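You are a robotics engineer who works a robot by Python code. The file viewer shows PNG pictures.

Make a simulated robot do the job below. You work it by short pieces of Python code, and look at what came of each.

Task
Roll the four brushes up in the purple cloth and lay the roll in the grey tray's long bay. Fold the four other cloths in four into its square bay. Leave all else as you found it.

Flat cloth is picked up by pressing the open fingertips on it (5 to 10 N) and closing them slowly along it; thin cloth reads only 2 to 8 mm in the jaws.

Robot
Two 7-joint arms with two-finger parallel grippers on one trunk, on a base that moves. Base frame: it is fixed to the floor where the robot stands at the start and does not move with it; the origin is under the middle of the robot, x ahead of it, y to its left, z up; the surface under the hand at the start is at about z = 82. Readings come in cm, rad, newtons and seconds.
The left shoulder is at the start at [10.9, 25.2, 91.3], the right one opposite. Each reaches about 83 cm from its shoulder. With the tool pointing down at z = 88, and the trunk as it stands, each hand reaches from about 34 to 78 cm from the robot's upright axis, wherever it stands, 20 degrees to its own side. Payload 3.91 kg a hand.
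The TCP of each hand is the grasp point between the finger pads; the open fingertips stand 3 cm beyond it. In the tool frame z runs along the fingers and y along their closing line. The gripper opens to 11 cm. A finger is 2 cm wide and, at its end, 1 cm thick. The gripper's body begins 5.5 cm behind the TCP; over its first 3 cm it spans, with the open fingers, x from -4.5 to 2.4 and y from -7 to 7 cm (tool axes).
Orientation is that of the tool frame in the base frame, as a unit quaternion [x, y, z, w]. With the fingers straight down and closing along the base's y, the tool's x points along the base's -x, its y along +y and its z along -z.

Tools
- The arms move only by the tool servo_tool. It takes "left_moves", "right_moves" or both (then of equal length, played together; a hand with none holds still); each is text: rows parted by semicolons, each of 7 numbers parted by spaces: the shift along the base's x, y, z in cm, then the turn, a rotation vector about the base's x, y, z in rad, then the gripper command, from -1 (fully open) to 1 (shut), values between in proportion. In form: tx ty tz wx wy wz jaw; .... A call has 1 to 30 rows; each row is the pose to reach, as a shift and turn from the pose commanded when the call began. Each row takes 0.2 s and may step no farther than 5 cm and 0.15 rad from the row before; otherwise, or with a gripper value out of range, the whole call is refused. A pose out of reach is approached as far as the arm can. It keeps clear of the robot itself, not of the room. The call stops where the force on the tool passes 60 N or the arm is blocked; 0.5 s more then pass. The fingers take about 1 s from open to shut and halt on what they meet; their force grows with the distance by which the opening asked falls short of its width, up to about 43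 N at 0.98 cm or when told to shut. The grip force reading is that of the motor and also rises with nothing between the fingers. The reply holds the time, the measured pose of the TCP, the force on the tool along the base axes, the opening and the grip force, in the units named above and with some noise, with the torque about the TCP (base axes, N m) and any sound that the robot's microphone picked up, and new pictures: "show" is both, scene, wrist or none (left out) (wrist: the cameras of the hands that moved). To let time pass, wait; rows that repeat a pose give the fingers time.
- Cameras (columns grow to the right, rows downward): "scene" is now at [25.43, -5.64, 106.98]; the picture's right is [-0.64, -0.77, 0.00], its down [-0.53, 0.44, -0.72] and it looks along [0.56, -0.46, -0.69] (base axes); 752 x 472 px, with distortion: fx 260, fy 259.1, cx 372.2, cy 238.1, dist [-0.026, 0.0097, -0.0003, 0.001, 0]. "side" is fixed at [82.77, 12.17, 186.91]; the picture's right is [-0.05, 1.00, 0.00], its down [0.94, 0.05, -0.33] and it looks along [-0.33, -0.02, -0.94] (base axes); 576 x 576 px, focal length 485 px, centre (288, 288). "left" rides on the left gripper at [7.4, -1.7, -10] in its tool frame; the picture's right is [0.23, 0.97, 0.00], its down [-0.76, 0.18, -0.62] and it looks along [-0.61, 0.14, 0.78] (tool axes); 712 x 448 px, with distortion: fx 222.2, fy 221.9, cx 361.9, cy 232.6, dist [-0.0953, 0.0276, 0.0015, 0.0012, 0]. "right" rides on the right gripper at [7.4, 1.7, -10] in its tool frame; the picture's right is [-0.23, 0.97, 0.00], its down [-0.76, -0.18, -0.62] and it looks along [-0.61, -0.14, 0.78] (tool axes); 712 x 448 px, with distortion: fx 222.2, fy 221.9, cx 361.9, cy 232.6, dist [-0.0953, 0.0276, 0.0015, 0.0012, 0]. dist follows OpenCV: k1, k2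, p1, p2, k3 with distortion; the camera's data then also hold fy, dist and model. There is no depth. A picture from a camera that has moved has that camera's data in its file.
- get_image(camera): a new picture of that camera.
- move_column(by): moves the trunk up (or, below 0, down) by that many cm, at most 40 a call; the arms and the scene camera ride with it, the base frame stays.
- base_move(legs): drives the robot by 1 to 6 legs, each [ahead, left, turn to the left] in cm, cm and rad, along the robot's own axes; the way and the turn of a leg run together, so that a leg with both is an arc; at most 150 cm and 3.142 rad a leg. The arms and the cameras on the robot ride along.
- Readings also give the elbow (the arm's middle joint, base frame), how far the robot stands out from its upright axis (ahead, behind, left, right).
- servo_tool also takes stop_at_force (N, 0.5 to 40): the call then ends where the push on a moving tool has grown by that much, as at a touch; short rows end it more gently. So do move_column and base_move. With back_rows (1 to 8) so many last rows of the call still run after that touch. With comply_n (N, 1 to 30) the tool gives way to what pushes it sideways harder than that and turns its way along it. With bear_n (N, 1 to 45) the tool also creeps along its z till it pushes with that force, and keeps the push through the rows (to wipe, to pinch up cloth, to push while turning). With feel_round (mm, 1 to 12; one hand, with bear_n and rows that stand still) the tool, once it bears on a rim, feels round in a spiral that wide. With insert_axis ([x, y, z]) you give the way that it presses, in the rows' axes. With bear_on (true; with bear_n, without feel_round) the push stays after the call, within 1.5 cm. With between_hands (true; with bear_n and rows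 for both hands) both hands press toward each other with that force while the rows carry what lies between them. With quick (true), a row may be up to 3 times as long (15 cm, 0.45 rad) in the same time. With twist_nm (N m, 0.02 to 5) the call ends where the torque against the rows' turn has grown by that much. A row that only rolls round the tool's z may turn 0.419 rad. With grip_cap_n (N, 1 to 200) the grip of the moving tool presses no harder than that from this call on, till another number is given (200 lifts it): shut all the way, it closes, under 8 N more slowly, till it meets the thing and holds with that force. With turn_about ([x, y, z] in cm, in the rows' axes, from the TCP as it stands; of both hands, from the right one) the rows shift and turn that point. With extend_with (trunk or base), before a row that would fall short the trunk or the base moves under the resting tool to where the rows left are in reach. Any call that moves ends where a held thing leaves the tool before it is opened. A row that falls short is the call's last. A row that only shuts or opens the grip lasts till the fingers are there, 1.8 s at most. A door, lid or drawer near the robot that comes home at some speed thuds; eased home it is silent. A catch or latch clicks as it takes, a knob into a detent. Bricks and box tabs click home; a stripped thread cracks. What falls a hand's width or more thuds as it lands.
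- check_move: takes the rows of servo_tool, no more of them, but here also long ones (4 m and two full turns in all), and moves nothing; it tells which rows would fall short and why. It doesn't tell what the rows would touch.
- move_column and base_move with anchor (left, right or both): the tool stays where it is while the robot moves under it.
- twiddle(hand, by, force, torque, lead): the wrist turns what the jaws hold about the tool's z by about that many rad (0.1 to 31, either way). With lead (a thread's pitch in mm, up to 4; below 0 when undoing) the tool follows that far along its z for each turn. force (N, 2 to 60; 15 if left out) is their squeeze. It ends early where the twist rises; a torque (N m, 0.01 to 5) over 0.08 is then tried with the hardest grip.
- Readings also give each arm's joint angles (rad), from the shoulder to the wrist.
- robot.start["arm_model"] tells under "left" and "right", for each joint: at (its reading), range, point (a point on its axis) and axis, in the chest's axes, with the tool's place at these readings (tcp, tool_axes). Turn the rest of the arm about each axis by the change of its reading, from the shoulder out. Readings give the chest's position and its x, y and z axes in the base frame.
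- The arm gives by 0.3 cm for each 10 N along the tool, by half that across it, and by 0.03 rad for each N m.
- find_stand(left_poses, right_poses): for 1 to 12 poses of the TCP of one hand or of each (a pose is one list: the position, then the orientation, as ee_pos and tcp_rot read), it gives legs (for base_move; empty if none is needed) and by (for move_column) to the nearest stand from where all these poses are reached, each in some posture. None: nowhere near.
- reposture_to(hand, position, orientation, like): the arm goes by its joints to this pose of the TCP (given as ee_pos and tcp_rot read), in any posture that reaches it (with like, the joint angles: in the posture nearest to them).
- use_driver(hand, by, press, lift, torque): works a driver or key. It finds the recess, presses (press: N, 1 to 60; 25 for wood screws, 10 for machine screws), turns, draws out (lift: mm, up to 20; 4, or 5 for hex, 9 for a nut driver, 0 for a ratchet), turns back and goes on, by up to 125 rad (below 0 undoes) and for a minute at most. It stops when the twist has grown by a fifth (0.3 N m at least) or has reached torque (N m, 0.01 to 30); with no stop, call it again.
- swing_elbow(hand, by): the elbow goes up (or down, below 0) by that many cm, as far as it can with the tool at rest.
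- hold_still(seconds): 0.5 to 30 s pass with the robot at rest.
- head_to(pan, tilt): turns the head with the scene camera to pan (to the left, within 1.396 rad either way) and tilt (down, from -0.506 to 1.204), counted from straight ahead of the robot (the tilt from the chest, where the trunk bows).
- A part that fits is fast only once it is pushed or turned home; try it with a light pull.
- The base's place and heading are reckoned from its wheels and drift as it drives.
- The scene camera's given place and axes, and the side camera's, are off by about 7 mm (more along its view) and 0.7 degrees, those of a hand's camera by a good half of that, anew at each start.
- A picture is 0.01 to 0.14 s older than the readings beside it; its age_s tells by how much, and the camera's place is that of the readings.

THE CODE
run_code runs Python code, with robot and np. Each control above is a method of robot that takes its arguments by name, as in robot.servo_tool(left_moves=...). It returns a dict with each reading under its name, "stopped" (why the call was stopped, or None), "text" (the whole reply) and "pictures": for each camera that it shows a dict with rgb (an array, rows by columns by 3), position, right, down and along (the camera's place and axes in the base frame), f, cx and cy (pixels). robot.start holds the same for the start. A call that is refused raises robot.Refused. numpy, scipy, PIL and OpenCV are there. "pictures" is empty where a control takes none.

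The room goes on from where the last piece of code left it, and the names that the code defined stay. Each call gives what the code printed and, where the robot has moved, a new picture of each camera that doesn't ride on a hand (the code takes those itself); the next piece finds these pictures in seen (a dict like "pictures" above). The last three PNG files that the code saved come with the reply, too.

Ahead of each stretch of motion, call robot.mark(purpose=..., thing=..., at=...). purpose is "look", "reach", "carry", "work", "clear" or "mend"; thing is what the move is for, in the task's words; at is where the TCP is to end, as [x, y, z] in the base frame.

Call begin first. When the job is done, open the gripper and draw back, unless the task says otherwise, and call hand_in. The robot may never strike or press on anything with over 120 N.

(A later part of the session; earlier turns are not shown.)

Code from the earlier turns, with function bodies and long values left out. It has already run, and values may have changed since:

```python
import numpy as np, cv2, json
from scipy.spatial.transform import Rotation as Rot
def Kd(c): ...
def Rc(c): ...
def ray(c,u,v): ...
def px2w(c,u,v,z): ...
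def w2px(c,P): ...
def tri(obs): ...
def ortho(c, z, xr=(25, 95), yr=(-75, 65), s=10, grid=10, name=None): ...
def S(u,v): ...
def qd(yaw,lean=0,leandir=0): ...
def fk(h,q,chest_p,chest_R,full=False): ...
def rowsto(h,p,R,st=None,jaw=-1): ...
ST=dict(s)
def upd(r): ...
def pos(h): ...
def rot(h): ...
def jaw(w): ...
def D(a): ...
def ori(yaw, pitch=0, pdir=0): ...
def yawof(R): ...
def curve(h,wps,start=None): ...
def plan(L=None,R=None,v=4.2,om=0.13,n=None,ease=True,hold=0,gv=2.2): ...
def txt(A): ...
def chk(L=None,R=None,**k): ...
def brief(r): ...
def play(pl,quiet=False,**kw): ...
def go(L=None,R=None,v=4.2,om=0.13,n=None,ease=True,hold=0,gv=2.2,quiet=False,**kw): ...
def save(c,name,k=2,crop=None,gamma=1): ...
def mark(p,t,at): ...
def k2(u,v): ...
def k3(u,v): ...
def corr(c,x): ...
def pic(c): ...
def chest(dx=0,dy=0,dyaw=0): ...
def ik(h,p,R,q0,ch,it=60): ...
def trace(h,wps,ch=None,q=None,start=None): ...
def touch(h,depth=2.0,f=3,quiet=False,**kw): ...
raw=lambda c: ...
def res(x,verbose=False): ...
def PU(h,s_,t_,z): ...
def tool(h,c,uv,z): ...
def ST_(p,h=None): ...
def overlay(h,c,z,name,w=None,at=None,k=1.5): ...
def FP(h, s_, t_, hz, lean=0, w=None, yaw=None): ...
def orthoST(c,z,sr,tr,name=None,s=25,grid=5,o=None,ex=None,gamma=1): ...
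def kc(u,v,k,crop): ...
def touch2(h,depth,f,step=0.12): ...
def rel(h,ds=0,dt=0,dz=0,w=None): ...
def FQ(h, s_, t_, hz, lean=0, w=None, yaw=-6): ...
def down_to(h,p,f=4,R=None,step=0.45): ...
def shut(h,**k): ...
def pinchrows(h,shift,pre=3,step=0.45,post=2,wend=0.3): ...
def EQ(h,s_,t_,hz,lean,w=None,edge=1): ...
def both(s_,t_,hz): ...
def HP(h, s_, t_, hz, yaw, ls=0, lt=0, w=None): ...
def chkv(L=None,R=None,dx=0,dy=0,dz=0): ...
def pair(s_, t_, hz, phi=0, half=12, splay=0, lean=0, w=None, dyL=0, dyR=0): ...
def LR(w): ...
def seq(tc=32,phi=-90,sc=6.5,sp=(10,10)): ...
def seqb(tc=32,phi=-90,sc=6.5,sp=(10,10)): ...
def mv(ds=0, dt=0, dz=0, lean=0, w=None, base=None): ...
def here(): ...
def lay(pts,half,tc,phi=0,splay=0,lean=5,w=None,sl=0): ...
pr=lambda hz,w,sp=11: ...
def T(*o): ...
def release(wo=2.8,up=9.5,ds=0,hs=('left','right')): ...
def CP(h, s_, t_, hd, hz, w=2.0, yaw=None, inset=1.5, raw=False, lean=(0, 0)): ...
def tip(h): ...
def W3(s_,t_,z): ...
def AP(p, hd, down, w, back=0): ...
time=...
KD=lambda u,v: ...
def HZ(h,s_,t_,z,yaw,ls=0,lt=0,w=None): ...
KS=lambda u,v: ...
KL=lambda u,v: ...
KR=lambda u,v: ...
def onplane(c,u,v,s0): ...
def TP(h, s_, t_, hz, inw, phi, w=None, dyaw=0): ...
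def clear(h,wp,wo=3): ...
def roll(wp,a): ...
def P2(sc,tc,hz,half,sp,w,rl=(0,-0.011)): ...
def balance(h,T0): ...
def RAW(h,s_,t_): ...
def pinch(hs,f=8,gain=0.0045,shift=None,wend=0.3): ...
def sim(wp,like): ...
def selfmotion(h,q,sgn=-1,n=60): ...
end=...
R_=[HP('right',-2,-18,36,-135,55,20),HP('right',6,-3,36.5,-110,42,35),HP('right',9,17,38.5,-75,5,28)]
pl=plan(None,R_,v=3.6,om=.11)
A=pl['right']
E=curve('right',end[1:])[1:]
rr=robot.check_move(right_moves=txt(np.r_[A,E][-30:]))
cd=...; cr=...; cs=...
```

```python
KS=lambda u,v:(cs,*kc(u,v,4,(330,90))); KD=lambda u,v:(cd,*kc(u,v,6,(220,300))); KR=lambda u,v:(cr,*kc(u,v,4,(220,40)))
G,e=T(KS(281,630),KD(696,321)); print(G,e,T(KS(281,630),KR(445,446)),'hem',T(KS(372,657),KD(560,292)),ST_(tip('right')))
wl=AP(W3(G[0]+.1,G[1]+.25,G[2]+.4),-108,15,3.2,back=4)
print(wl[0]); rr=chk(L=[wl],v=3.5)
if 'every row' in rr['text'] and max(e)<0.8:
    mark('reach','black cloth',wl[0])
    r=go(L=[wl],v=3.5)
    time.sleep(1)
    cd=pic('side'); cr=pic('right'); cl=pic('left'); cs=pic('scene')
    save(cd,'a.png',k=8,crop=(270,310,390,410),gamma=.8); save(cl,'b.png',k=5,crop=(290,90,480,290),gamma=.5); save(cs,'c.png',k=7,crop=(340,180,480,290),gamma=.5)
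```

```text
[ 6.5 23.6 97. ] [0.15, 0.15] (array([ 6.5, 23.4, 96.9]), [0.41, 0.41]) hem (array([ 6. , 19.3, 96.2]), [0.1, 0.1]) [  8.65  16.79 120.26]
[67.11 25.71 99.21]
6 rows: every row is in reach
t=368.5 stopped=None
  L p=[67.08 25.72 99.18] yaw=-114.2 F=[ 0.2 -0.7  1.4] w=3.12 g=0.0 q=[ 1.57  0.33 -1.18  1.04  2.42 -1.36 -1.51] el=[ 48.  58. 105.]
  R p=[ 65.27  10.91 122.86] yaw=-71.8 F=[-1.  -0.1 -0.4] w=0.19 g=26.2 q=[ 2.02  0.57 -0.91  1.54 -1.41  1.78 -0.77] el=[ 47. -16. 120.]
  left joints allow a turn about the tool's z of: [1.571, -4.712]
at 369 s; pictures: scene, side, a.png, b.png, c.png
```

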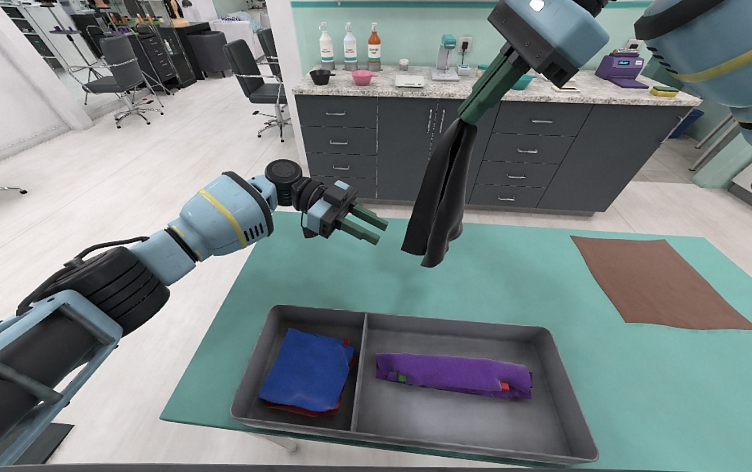

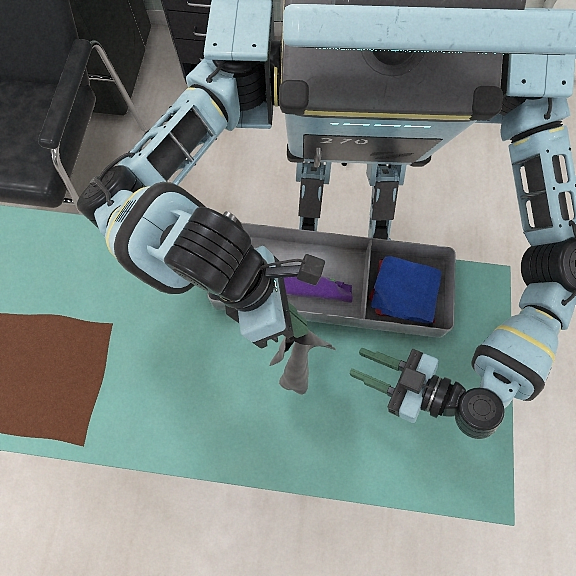

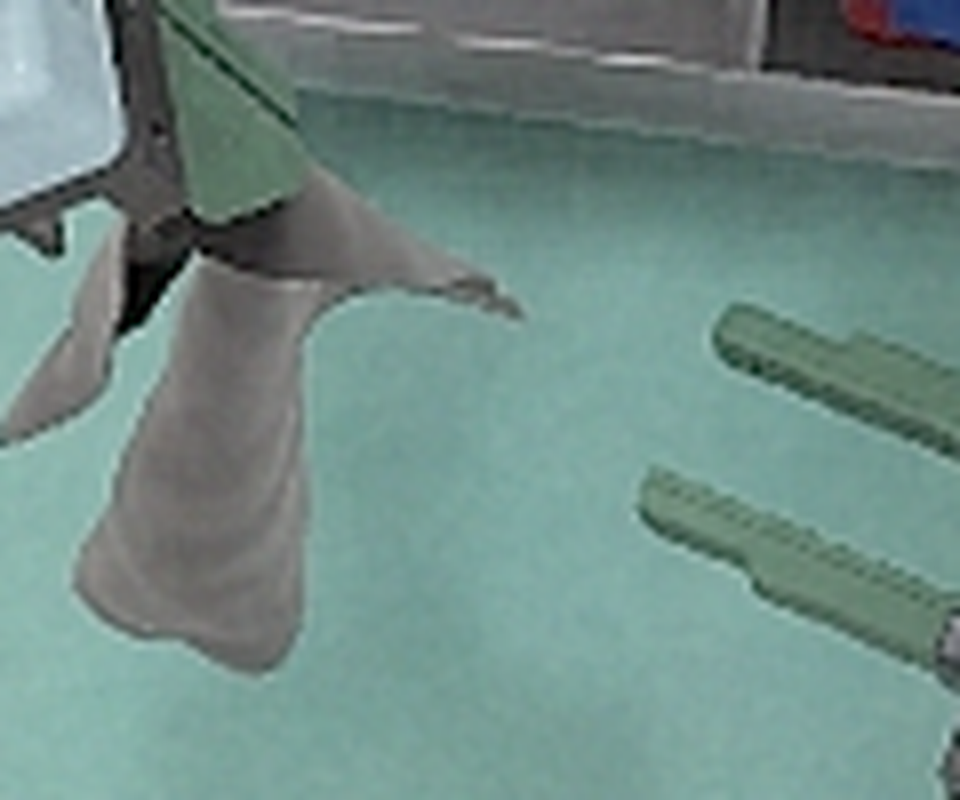

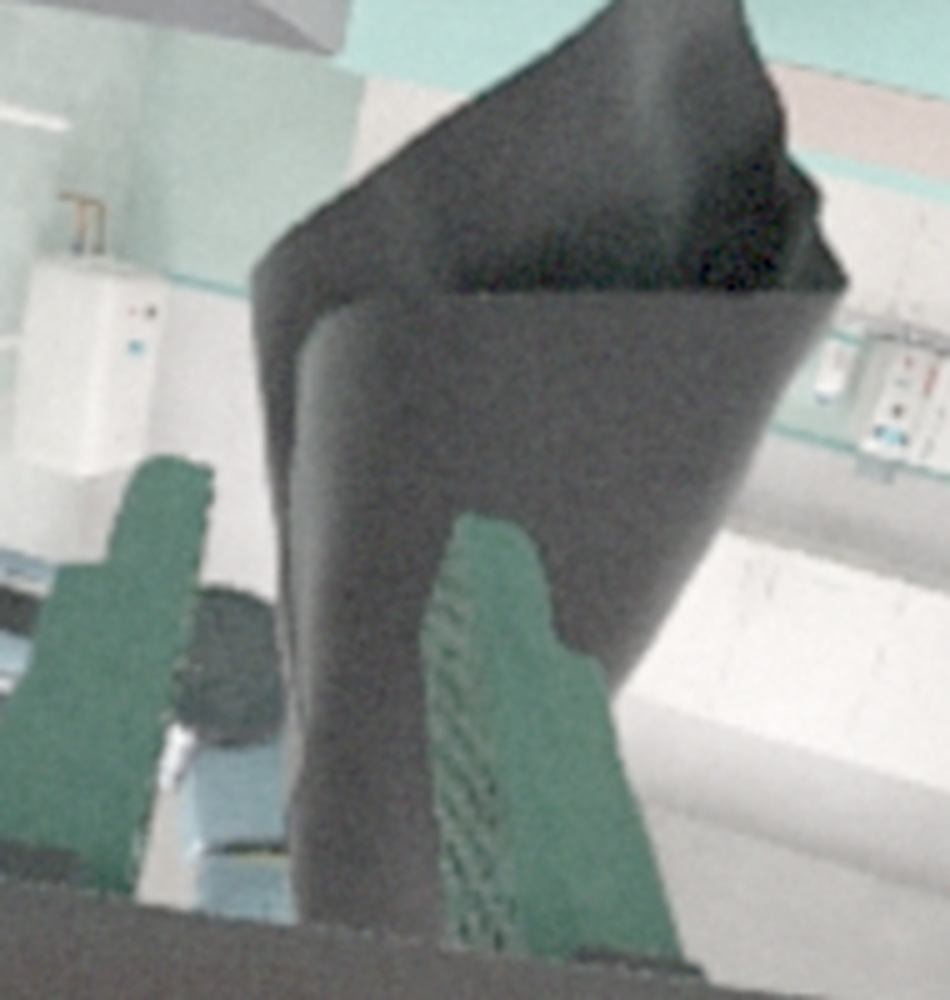

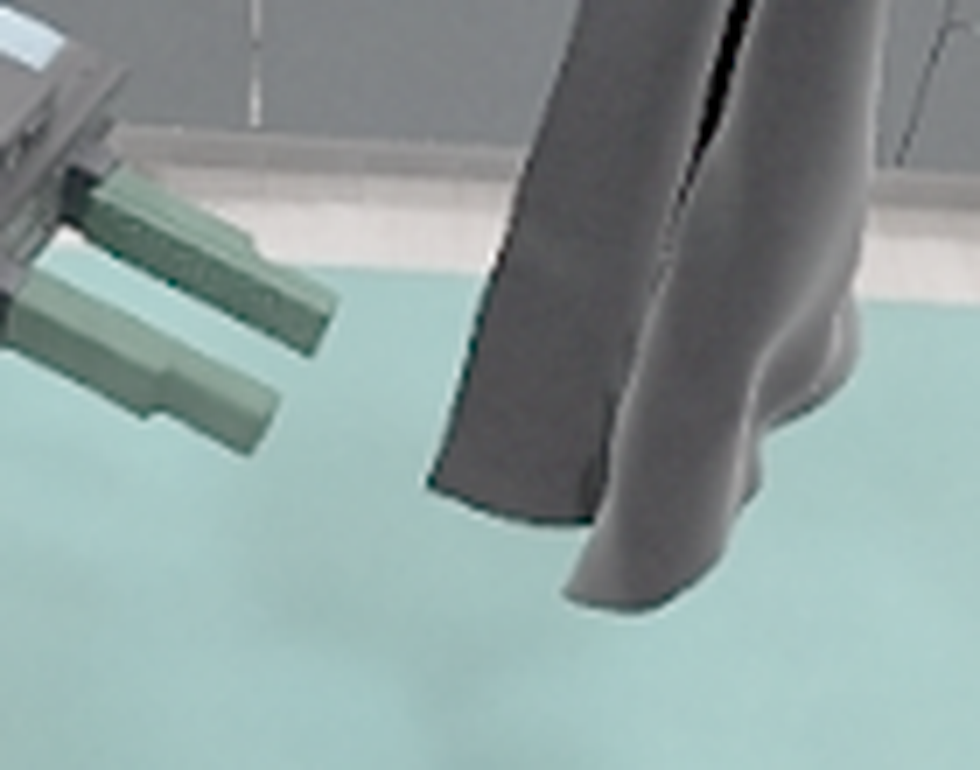

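```python
G,e=T((cs,*kc(426,488,7,(340,180))),(cd,*kc(527,318,8,(270,310)))); print(G,e)
wl=AP(W3(G[0]-.4,G[1]-1.55,G[2]+.35),-108,15,3.0)
mark('reach','black cloth',wl[0])
go(L=[wl],v=2.0,quiet=True)
cd=pic('side'); cl=pic('left'); cs=pic('scene')
save(cd,'a.png',k=8,crop=(270,310,390,410),gamma=.8); save(cl,'b.png',k=5,crop=(290,90,480,290),gamma=.5); save(cs,'c.png',k=7,crop=(340,180,480,290),gamma=.5)
```

```text
[ 5.8 23.5 97.2] [0.15, 0.15]
at 370 s; pictures: scene, side, a.png, b.png, c.png
```

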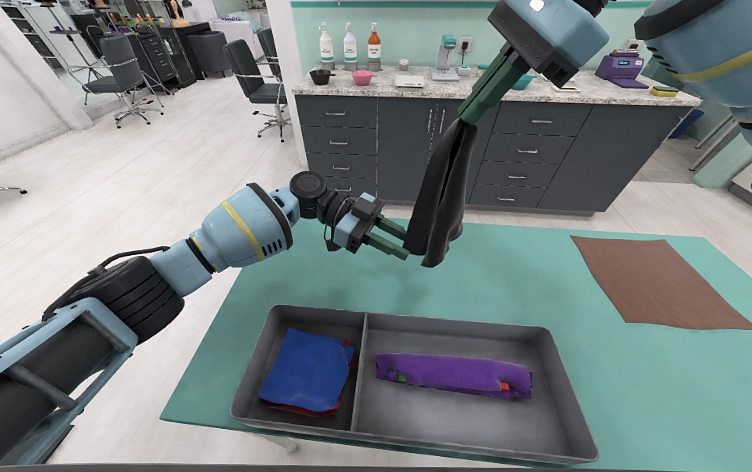

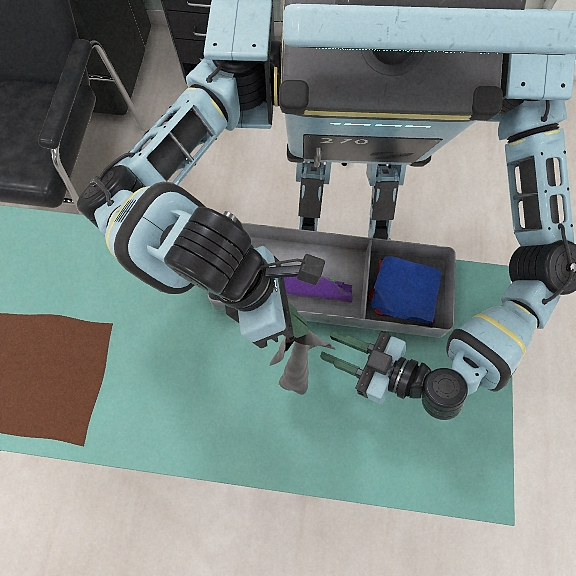

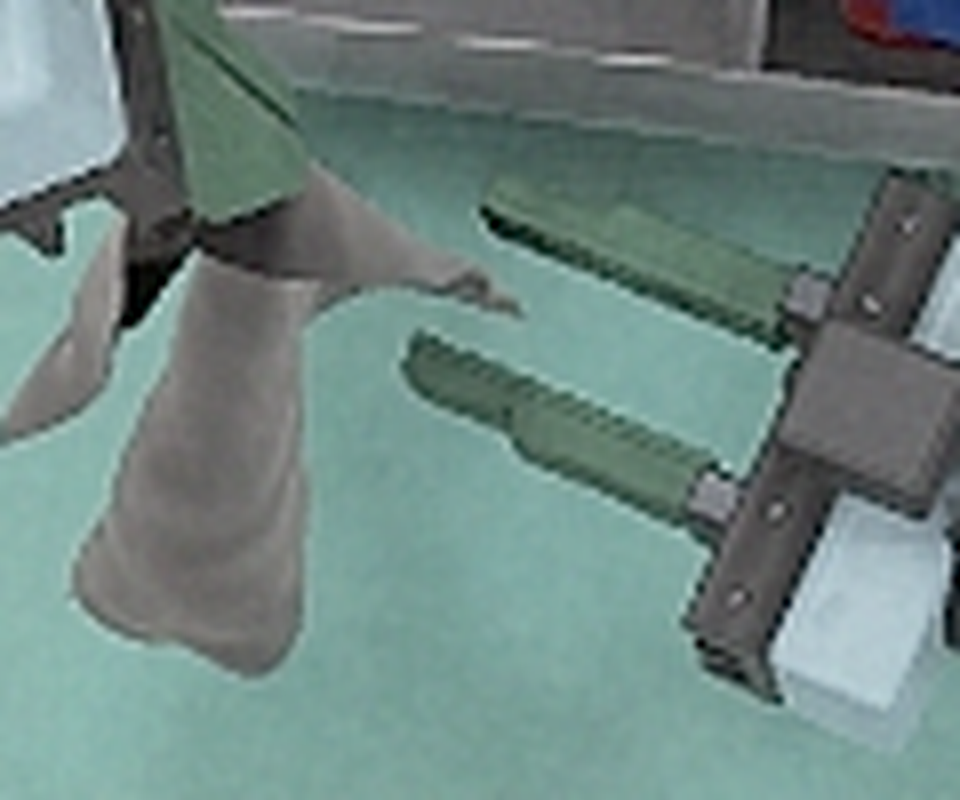

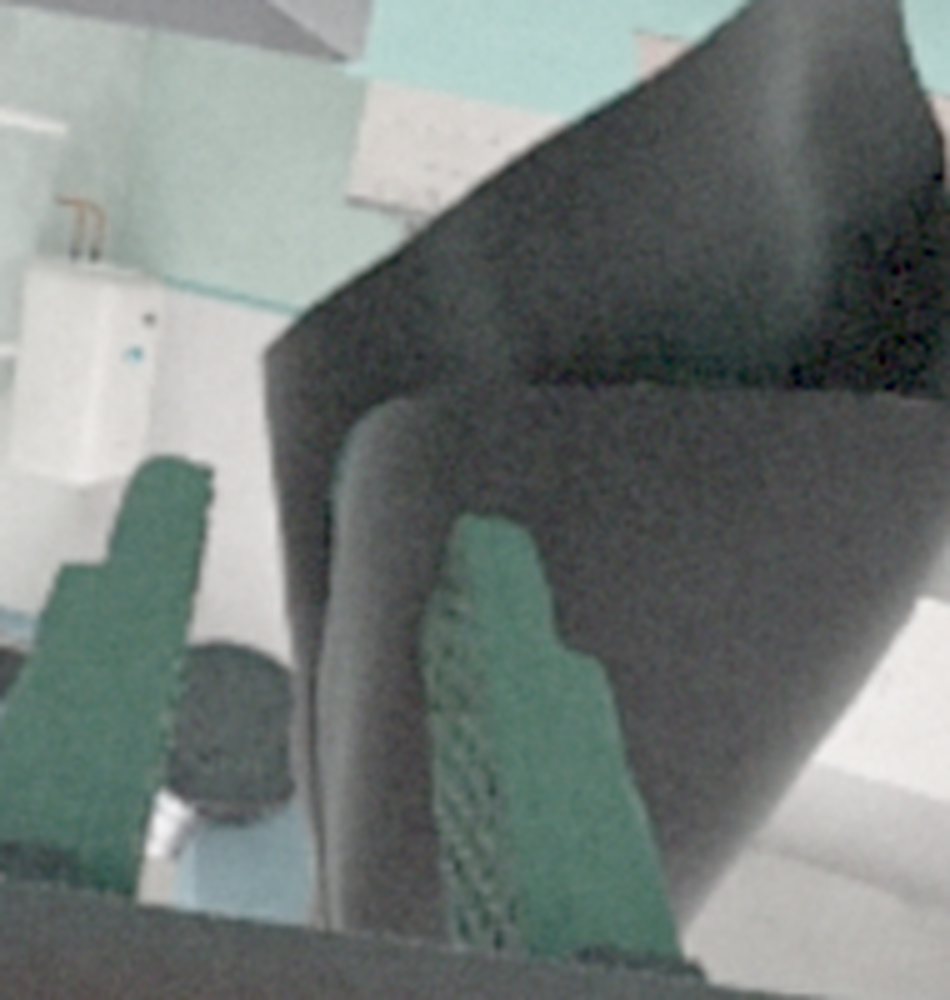

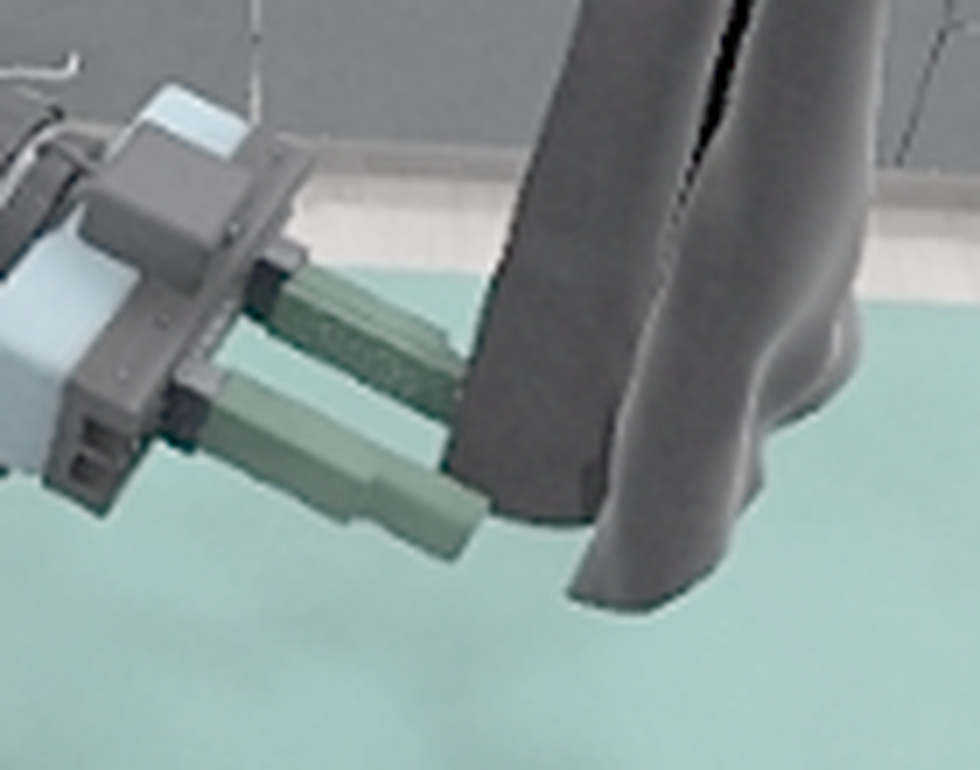

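```python
mark('work','black cloth',pos('left'))
r=play({'left':np.array([rel('left',w=1.6),rel('left',w=0),rel('left',w=0)])})
L_=[HZ('left',6.5,30,103.5,-108,-5,-55),HZ('left',9,38,109,-102,0,-35),HZ('left',12,44.5,112,-98,4,-12),HZ('left',14.5,48,111.5,-96,7,0)]
R_=[HZ('right',9.5,18.5,120,-78,5,26),HZ('right',11,21,118.5,-85,6,20),HZ('right',13,24.3,114,-92,7,12),HZ('right',14.5,26.3,109.3,-96,7,4)]
rr=chk(L=L_,R=R_,v=3.2)
if 'every row' in rr['text'] and r['left_grip_width']>0.02:
    mark('work','black cloth',L_[-1][0])
    r=go(L=L_,R=R_,v=3.2)
    time.sleep(1)
cd=pic('side'); cr=pic('right'); cl=pic('left'); cs=pic('scene')
save(cl,'a.png',k=4,crop=(250,60,480,280),gamma=.6); save(cr,'b.png',k=3,crop=(200,0,520,280),gamma=.9); save(cs,'c.png',k=5,crop=(220,120,440,310),gamma=.5)
```

```text
t=372.2 stopped=None
  L p=[64.14 20.44 98.32] yaw=-114.7 F=[-0.3 -1.   1.9] w=0.19 g=26.1 q=[ 1.52  0.28 -1.19  1.16  2.35 -1.24 -1.44] el=[ 48.  57. 104.]
  R p=[ 65.27  10.91 122.86] yaw=-71.8 F=[-0.7 -0.2 -0.4] w=0.19 g=25.7 q=[ 2.02  0.57 -0.91  1.54 -1.41  1.78 -0.77] el=[ 47. -16. 120.]
  left_mean force: [-0.15, -0.9, 1.79]
  right_mean force: [-0.89, -0.16, -0.32]
  left joints allow a turn about the tool's z of: [1.745, -4.712]
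13 rows: every row is in reach
t=375.9 stopped=None
  L p=[ 74.38  43.58 114.56] yaw=-95.7 F=[-0.2 -0.1 -0.3] w=0.19 g=25.6 q=[ 2.29  0.44 -1.6   1.16  1.72 -1.68 -0.95] el=[ 48.  62. 126.]
  R p=[ 71.71  20.76 112.33] yaw=-95.7 F=[-0.5  0.1  0.2] w=0.19 g=26.0 q=[ 2.1   0.19 -1.31  1.18 -1.65  1.76 -0.48] el=[ 51.  -4. 122.]
  left joints allow a turn about the tool's z of: [1.92, -4.014]
  right joints allow a turn about the tool's z of: [3.491, -2.443]
at 377 s; pictures: scene, side, a.png, b.png, c.png
```

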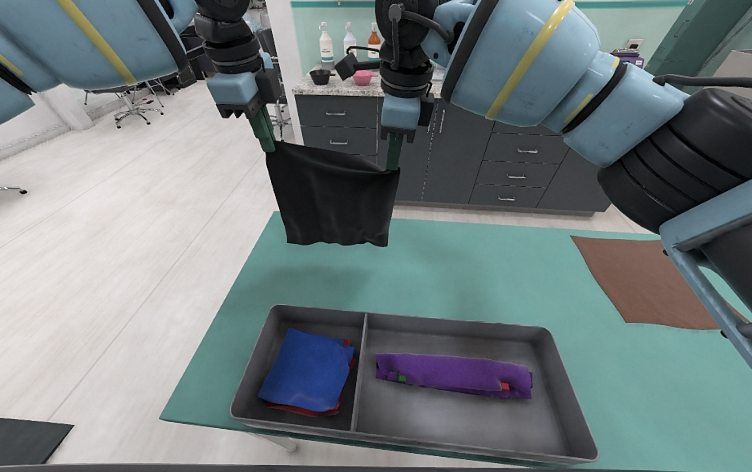

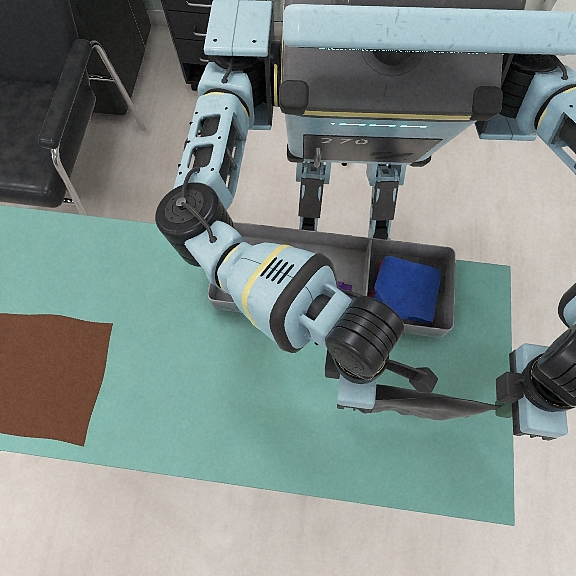

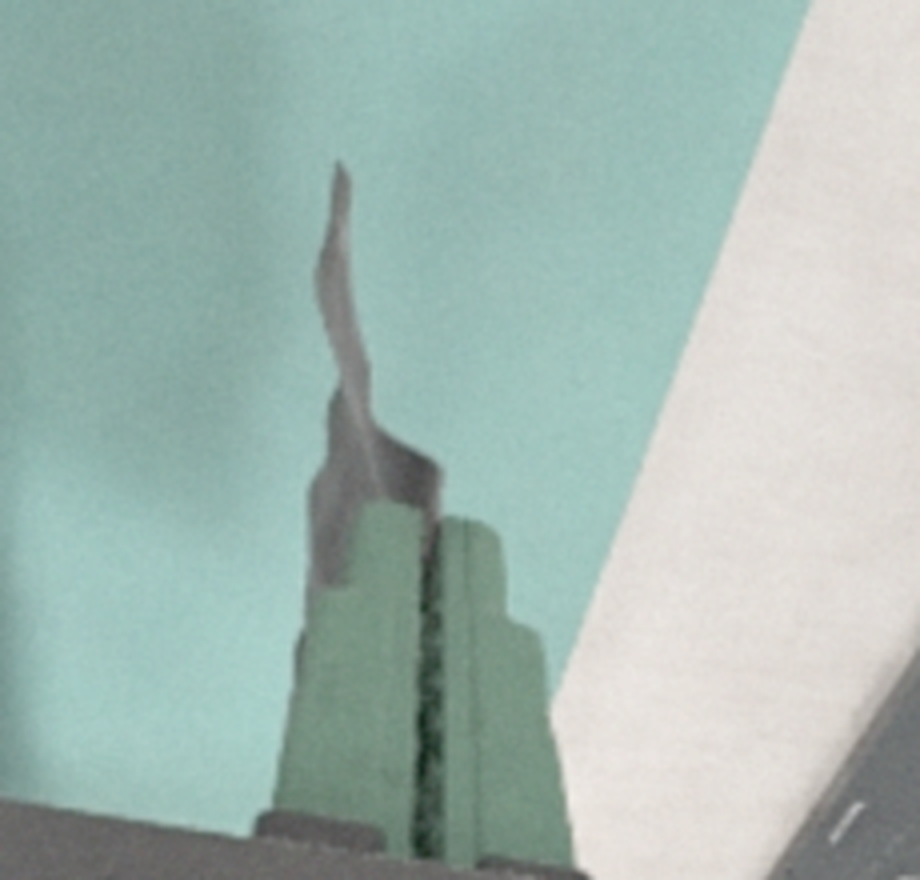

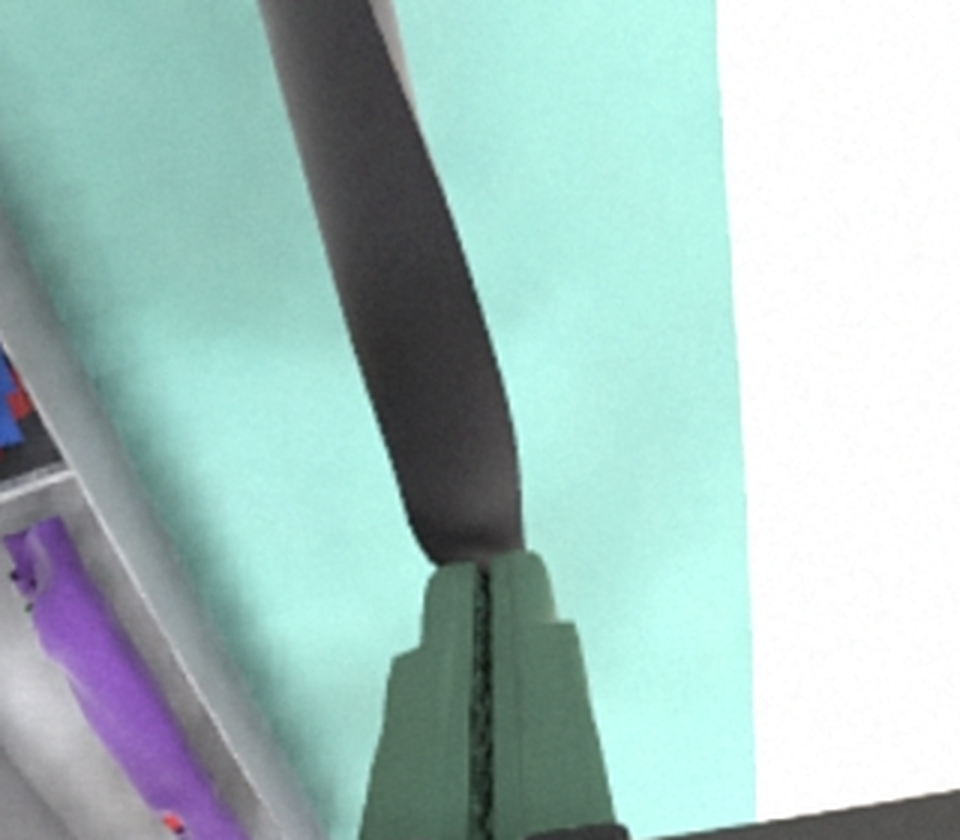

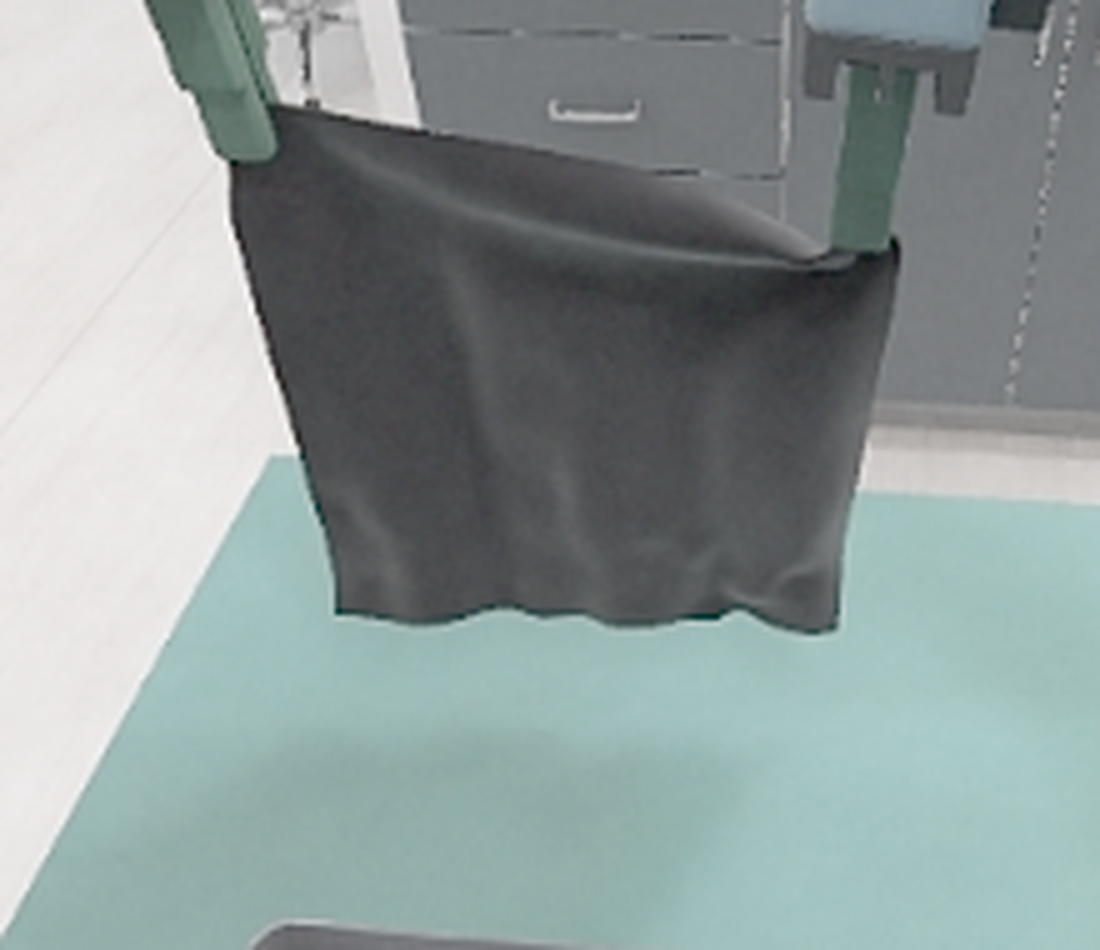

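```python
KS=lambda u,v:(cs,*kc(u,v,5,(220,120))); KL=lambda u,v:(cl,*kc(u,v,4,(250,60)))
print('BL',T(KS(336,612),KL(339,160)))
for p in[(336,612),(420,624),(500,607),(630,626),(735,607),(837,630),(275,103),(560,152),(700,190),(898,245),(232,165)]: print(p,onplane(*KS(*p),14.4))
print(ST_(tip('left')),ST_(tip('right')))
save(cd,'a.png',k=6,crop=(330,350,530,450),gamma=.55)
```

```text
BL (array([13.4, 51. , 87.8]), [0.32, 0.32])
(336, 612) [14.4 51.3 86.9]
(420, 624) [14.4 47.1 86.6]
(500, 607) [14.4 42.7 88.3]
(630, 626) [14.4 36.4 87.7]
(735, 607) [14.4 31.3 89.6]
(837, 630) [14.4 26.5 88.6]
(275, 103) [ 14.4  47.  113.4]
(560, 152) [ 14.4  37.  112. ]
(700, 190) [ 14.4  32.1 110.9]
(898, 245) [ 14.4  25.1 109.1]
(232, 165) [ 14.4  49.3 110.9]
[ 14.43  48.82 111.58] [ 14.16  26.06 109.36]
at 377 s; pictures: a.png
```

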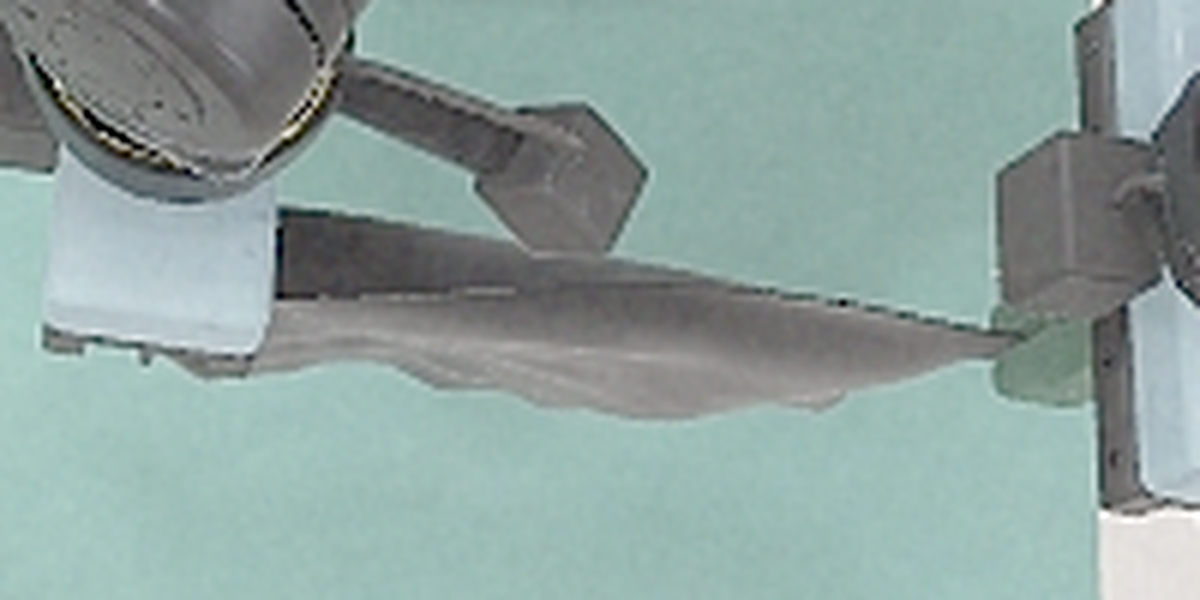

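```python
pts=[(15.2,25.0,7),(13.7,22.9,7),(8.2,17.9,5),(1.4,11.7,0)]
L_=[TP('left',s_,48.0,z,0,p) for s_,z,p in pts]; R_=[TP('right',s_,26.1,z-3.1,4,p) for s_,z,p in pts]
print([float(clear('left',L_[-1])),float(clear('right',R_[-1]))])
rr=chk(L=L_,R=R_,v=2)
if 'every row' in rr['text']:
    mark('work','black cloth',L_[-1][0])
    r=go(L=L_,R=R_,v=2)
    cd=pic('side'); orthoST(cd,81.9,(-4,22),(18,56),'a.png',s=25,gamma=.6); save(pic('left'),'b.png',k=2,gamma=.7); save(pic('right'),'c.png',k=2,gamma=.8)
```

```text
[7.32, 4.34]
14 rows: every row is in reach
t=380.9 stopped=None
  L p=[61.72 44.88 96.27] yaw=-96.3 F=[ 0.1 -0.1  0. ] w=0.19 g=26.1 q=[ 2.07  0.74 -1.74  1.82  1.61 -1.45 -0.6 ] el=[ 45.  70. 119.]
  R p=[58.98 21.9  93.47] yaw=-96.0 F=[-0.3  0.3  0.3] w=0.19 g=25.8 q=[ 1.76  0.35 -1.44  1.74 -1.76  1.59 -0.1 ] el=[ 50.  -9. 110.]
  left joints allow a turn about the tool's z of: [2.269, -3.491]
  right joints allow a turn about the tool's z of: [3.142, -2.793]
at 381 s; pictures: scene, side, a.png, b.png, c.png
```

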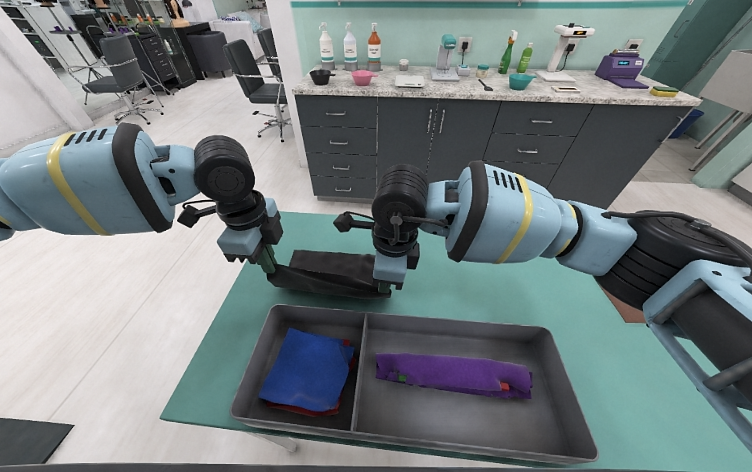

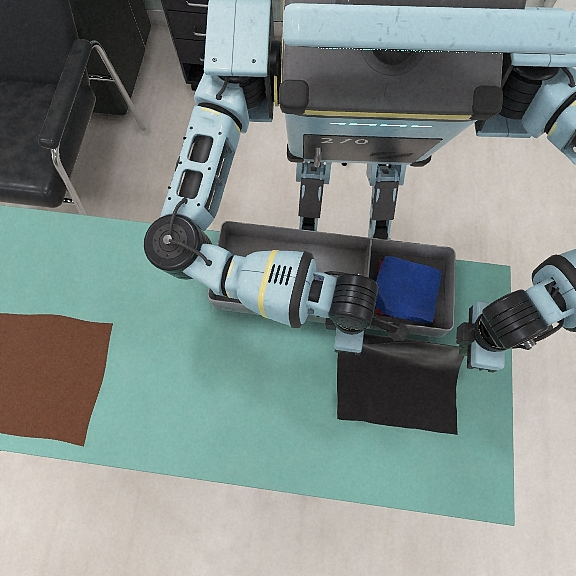

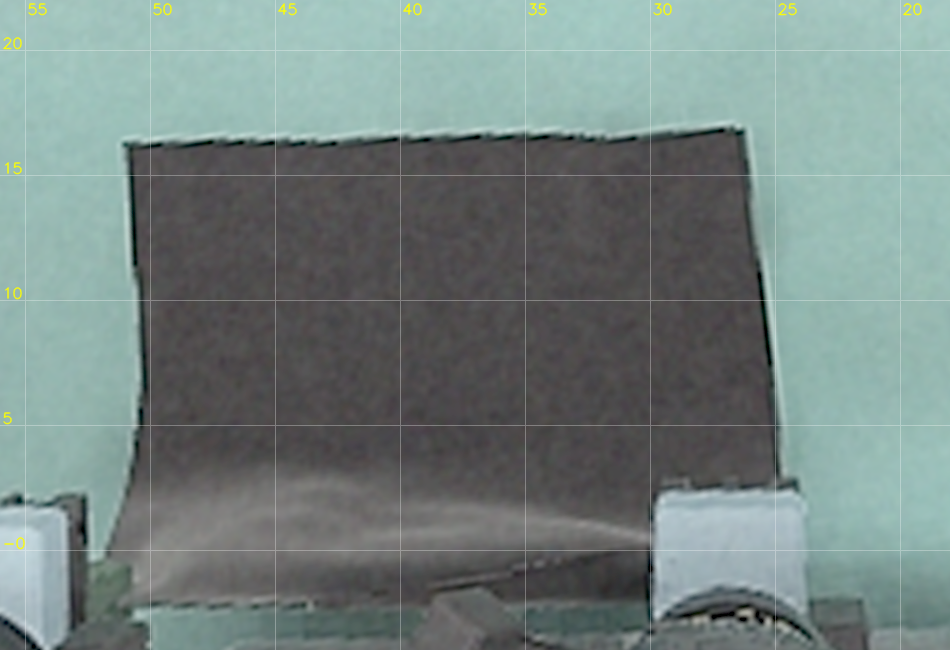

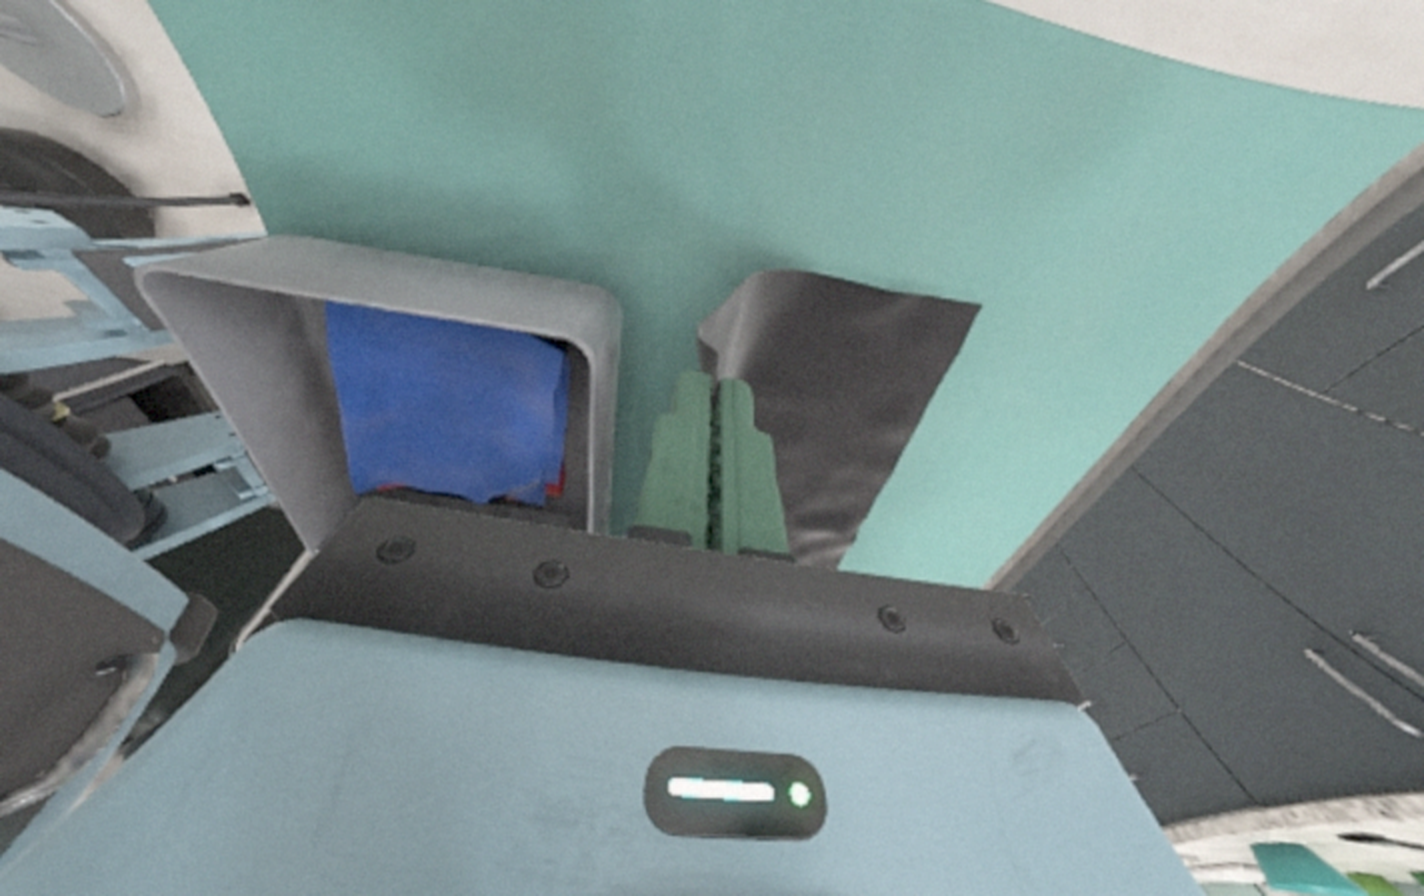

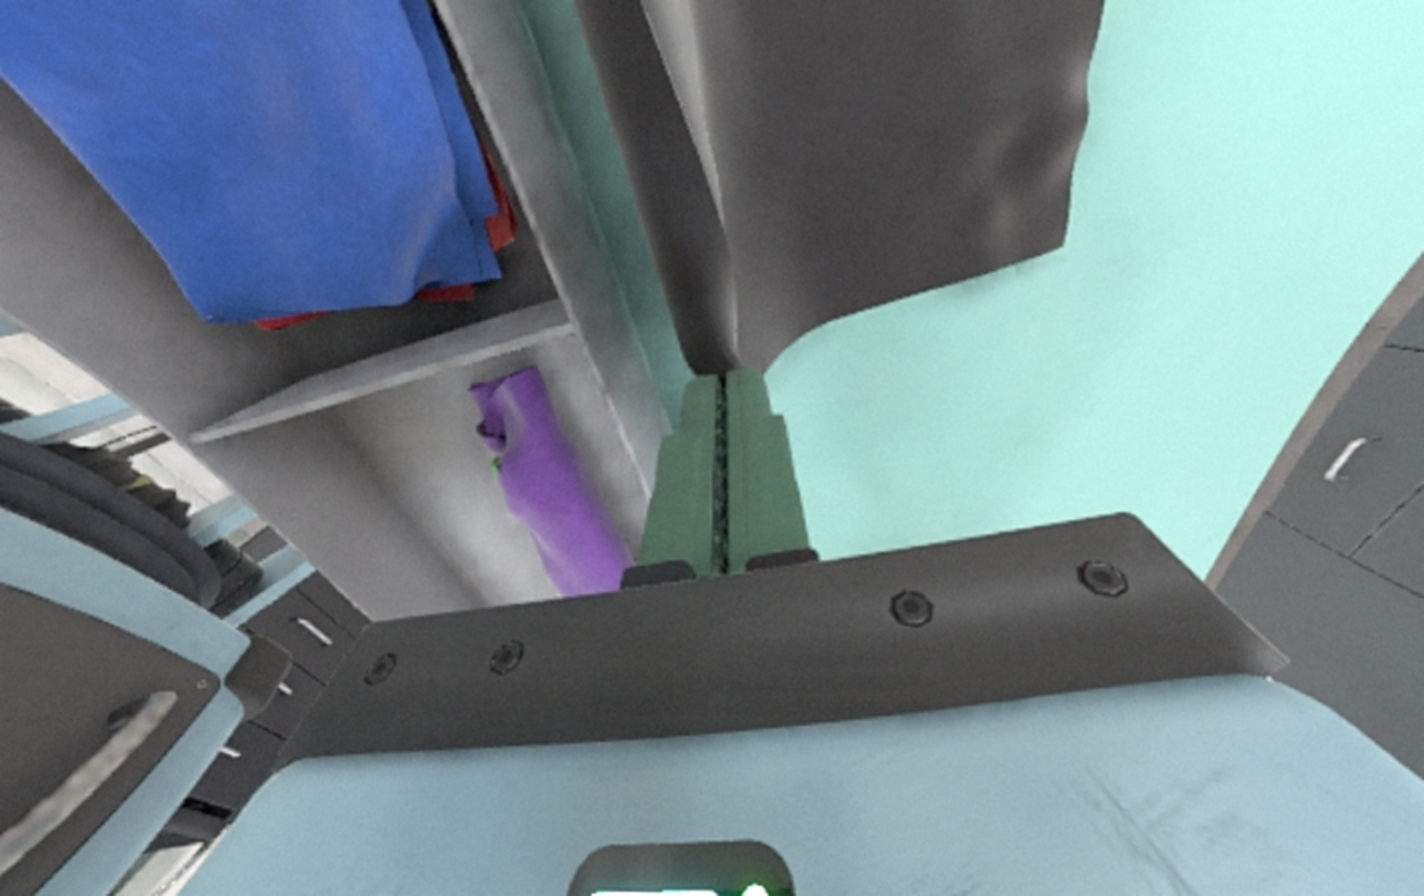

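```python
L_=[TP('left',s_,t_,z,0,p) for s_,t_,z,p in[(6,48.6,10.4,-5),(10.2,49.2,7.6,-10),(12.7,49.6,4.6,-13),(13.6,49.7,3.0,-14)]]
R_=[TP('right',s_,t_,z,4,p) for s_,t_,z,p in[(5.8,26.7,7.8,-3),(9.2,27.3,5.6,-6),(11.3,27.7,3.1,-8),(12.0,27.8,1.5,-8)]]
rr=chk(L=L_,R=R_,v=2)
if 'every row' in rr['text']:
    mark('work','black cloth',L_[-1][0])
    r=go(L=L_,R=R_,v=2)
    cd=pic('side'); orthoST(cd,81.9,(-4,22),(18,56),'a.png',s=25,gamma=.55); save(pic('left'),'b.png',k=4,crop=(230,90,490,280),gamma=.6); save(pic('right'),'c.png',k=3,crop=(170,0,530,280),gamma=.7)
```

```text
10 rows: every row is in reach
t=383.4 stopped=None
  L p=[74.63 45.27 87.58] yaw=-96.0 F=[ 0.3 -0.2  0.6] w=0.19 g=26.2 q=[ 1.85  0.23 -1.75  0.67  1.73 -1.58 -1.24] el=[ 51.  55. 113.]
  R p=[70.19 22.38 86.28] yaw=-96.5 F=[-0.4  0.5  0.4] w=0.19 g=26.3 q=[ 1.71  0.09 -1.45  0.95 -1.69  1.51 -0.62] el=[ 50.  -0. 108.]
  left joints allow a turn about the tool's z of: [1.745, -4.189]
  right joints allow a turn about the tool's z of: [3.665, -2.269]
at 383 s; pictures: scene, side, a.png, b.png, c.png
```

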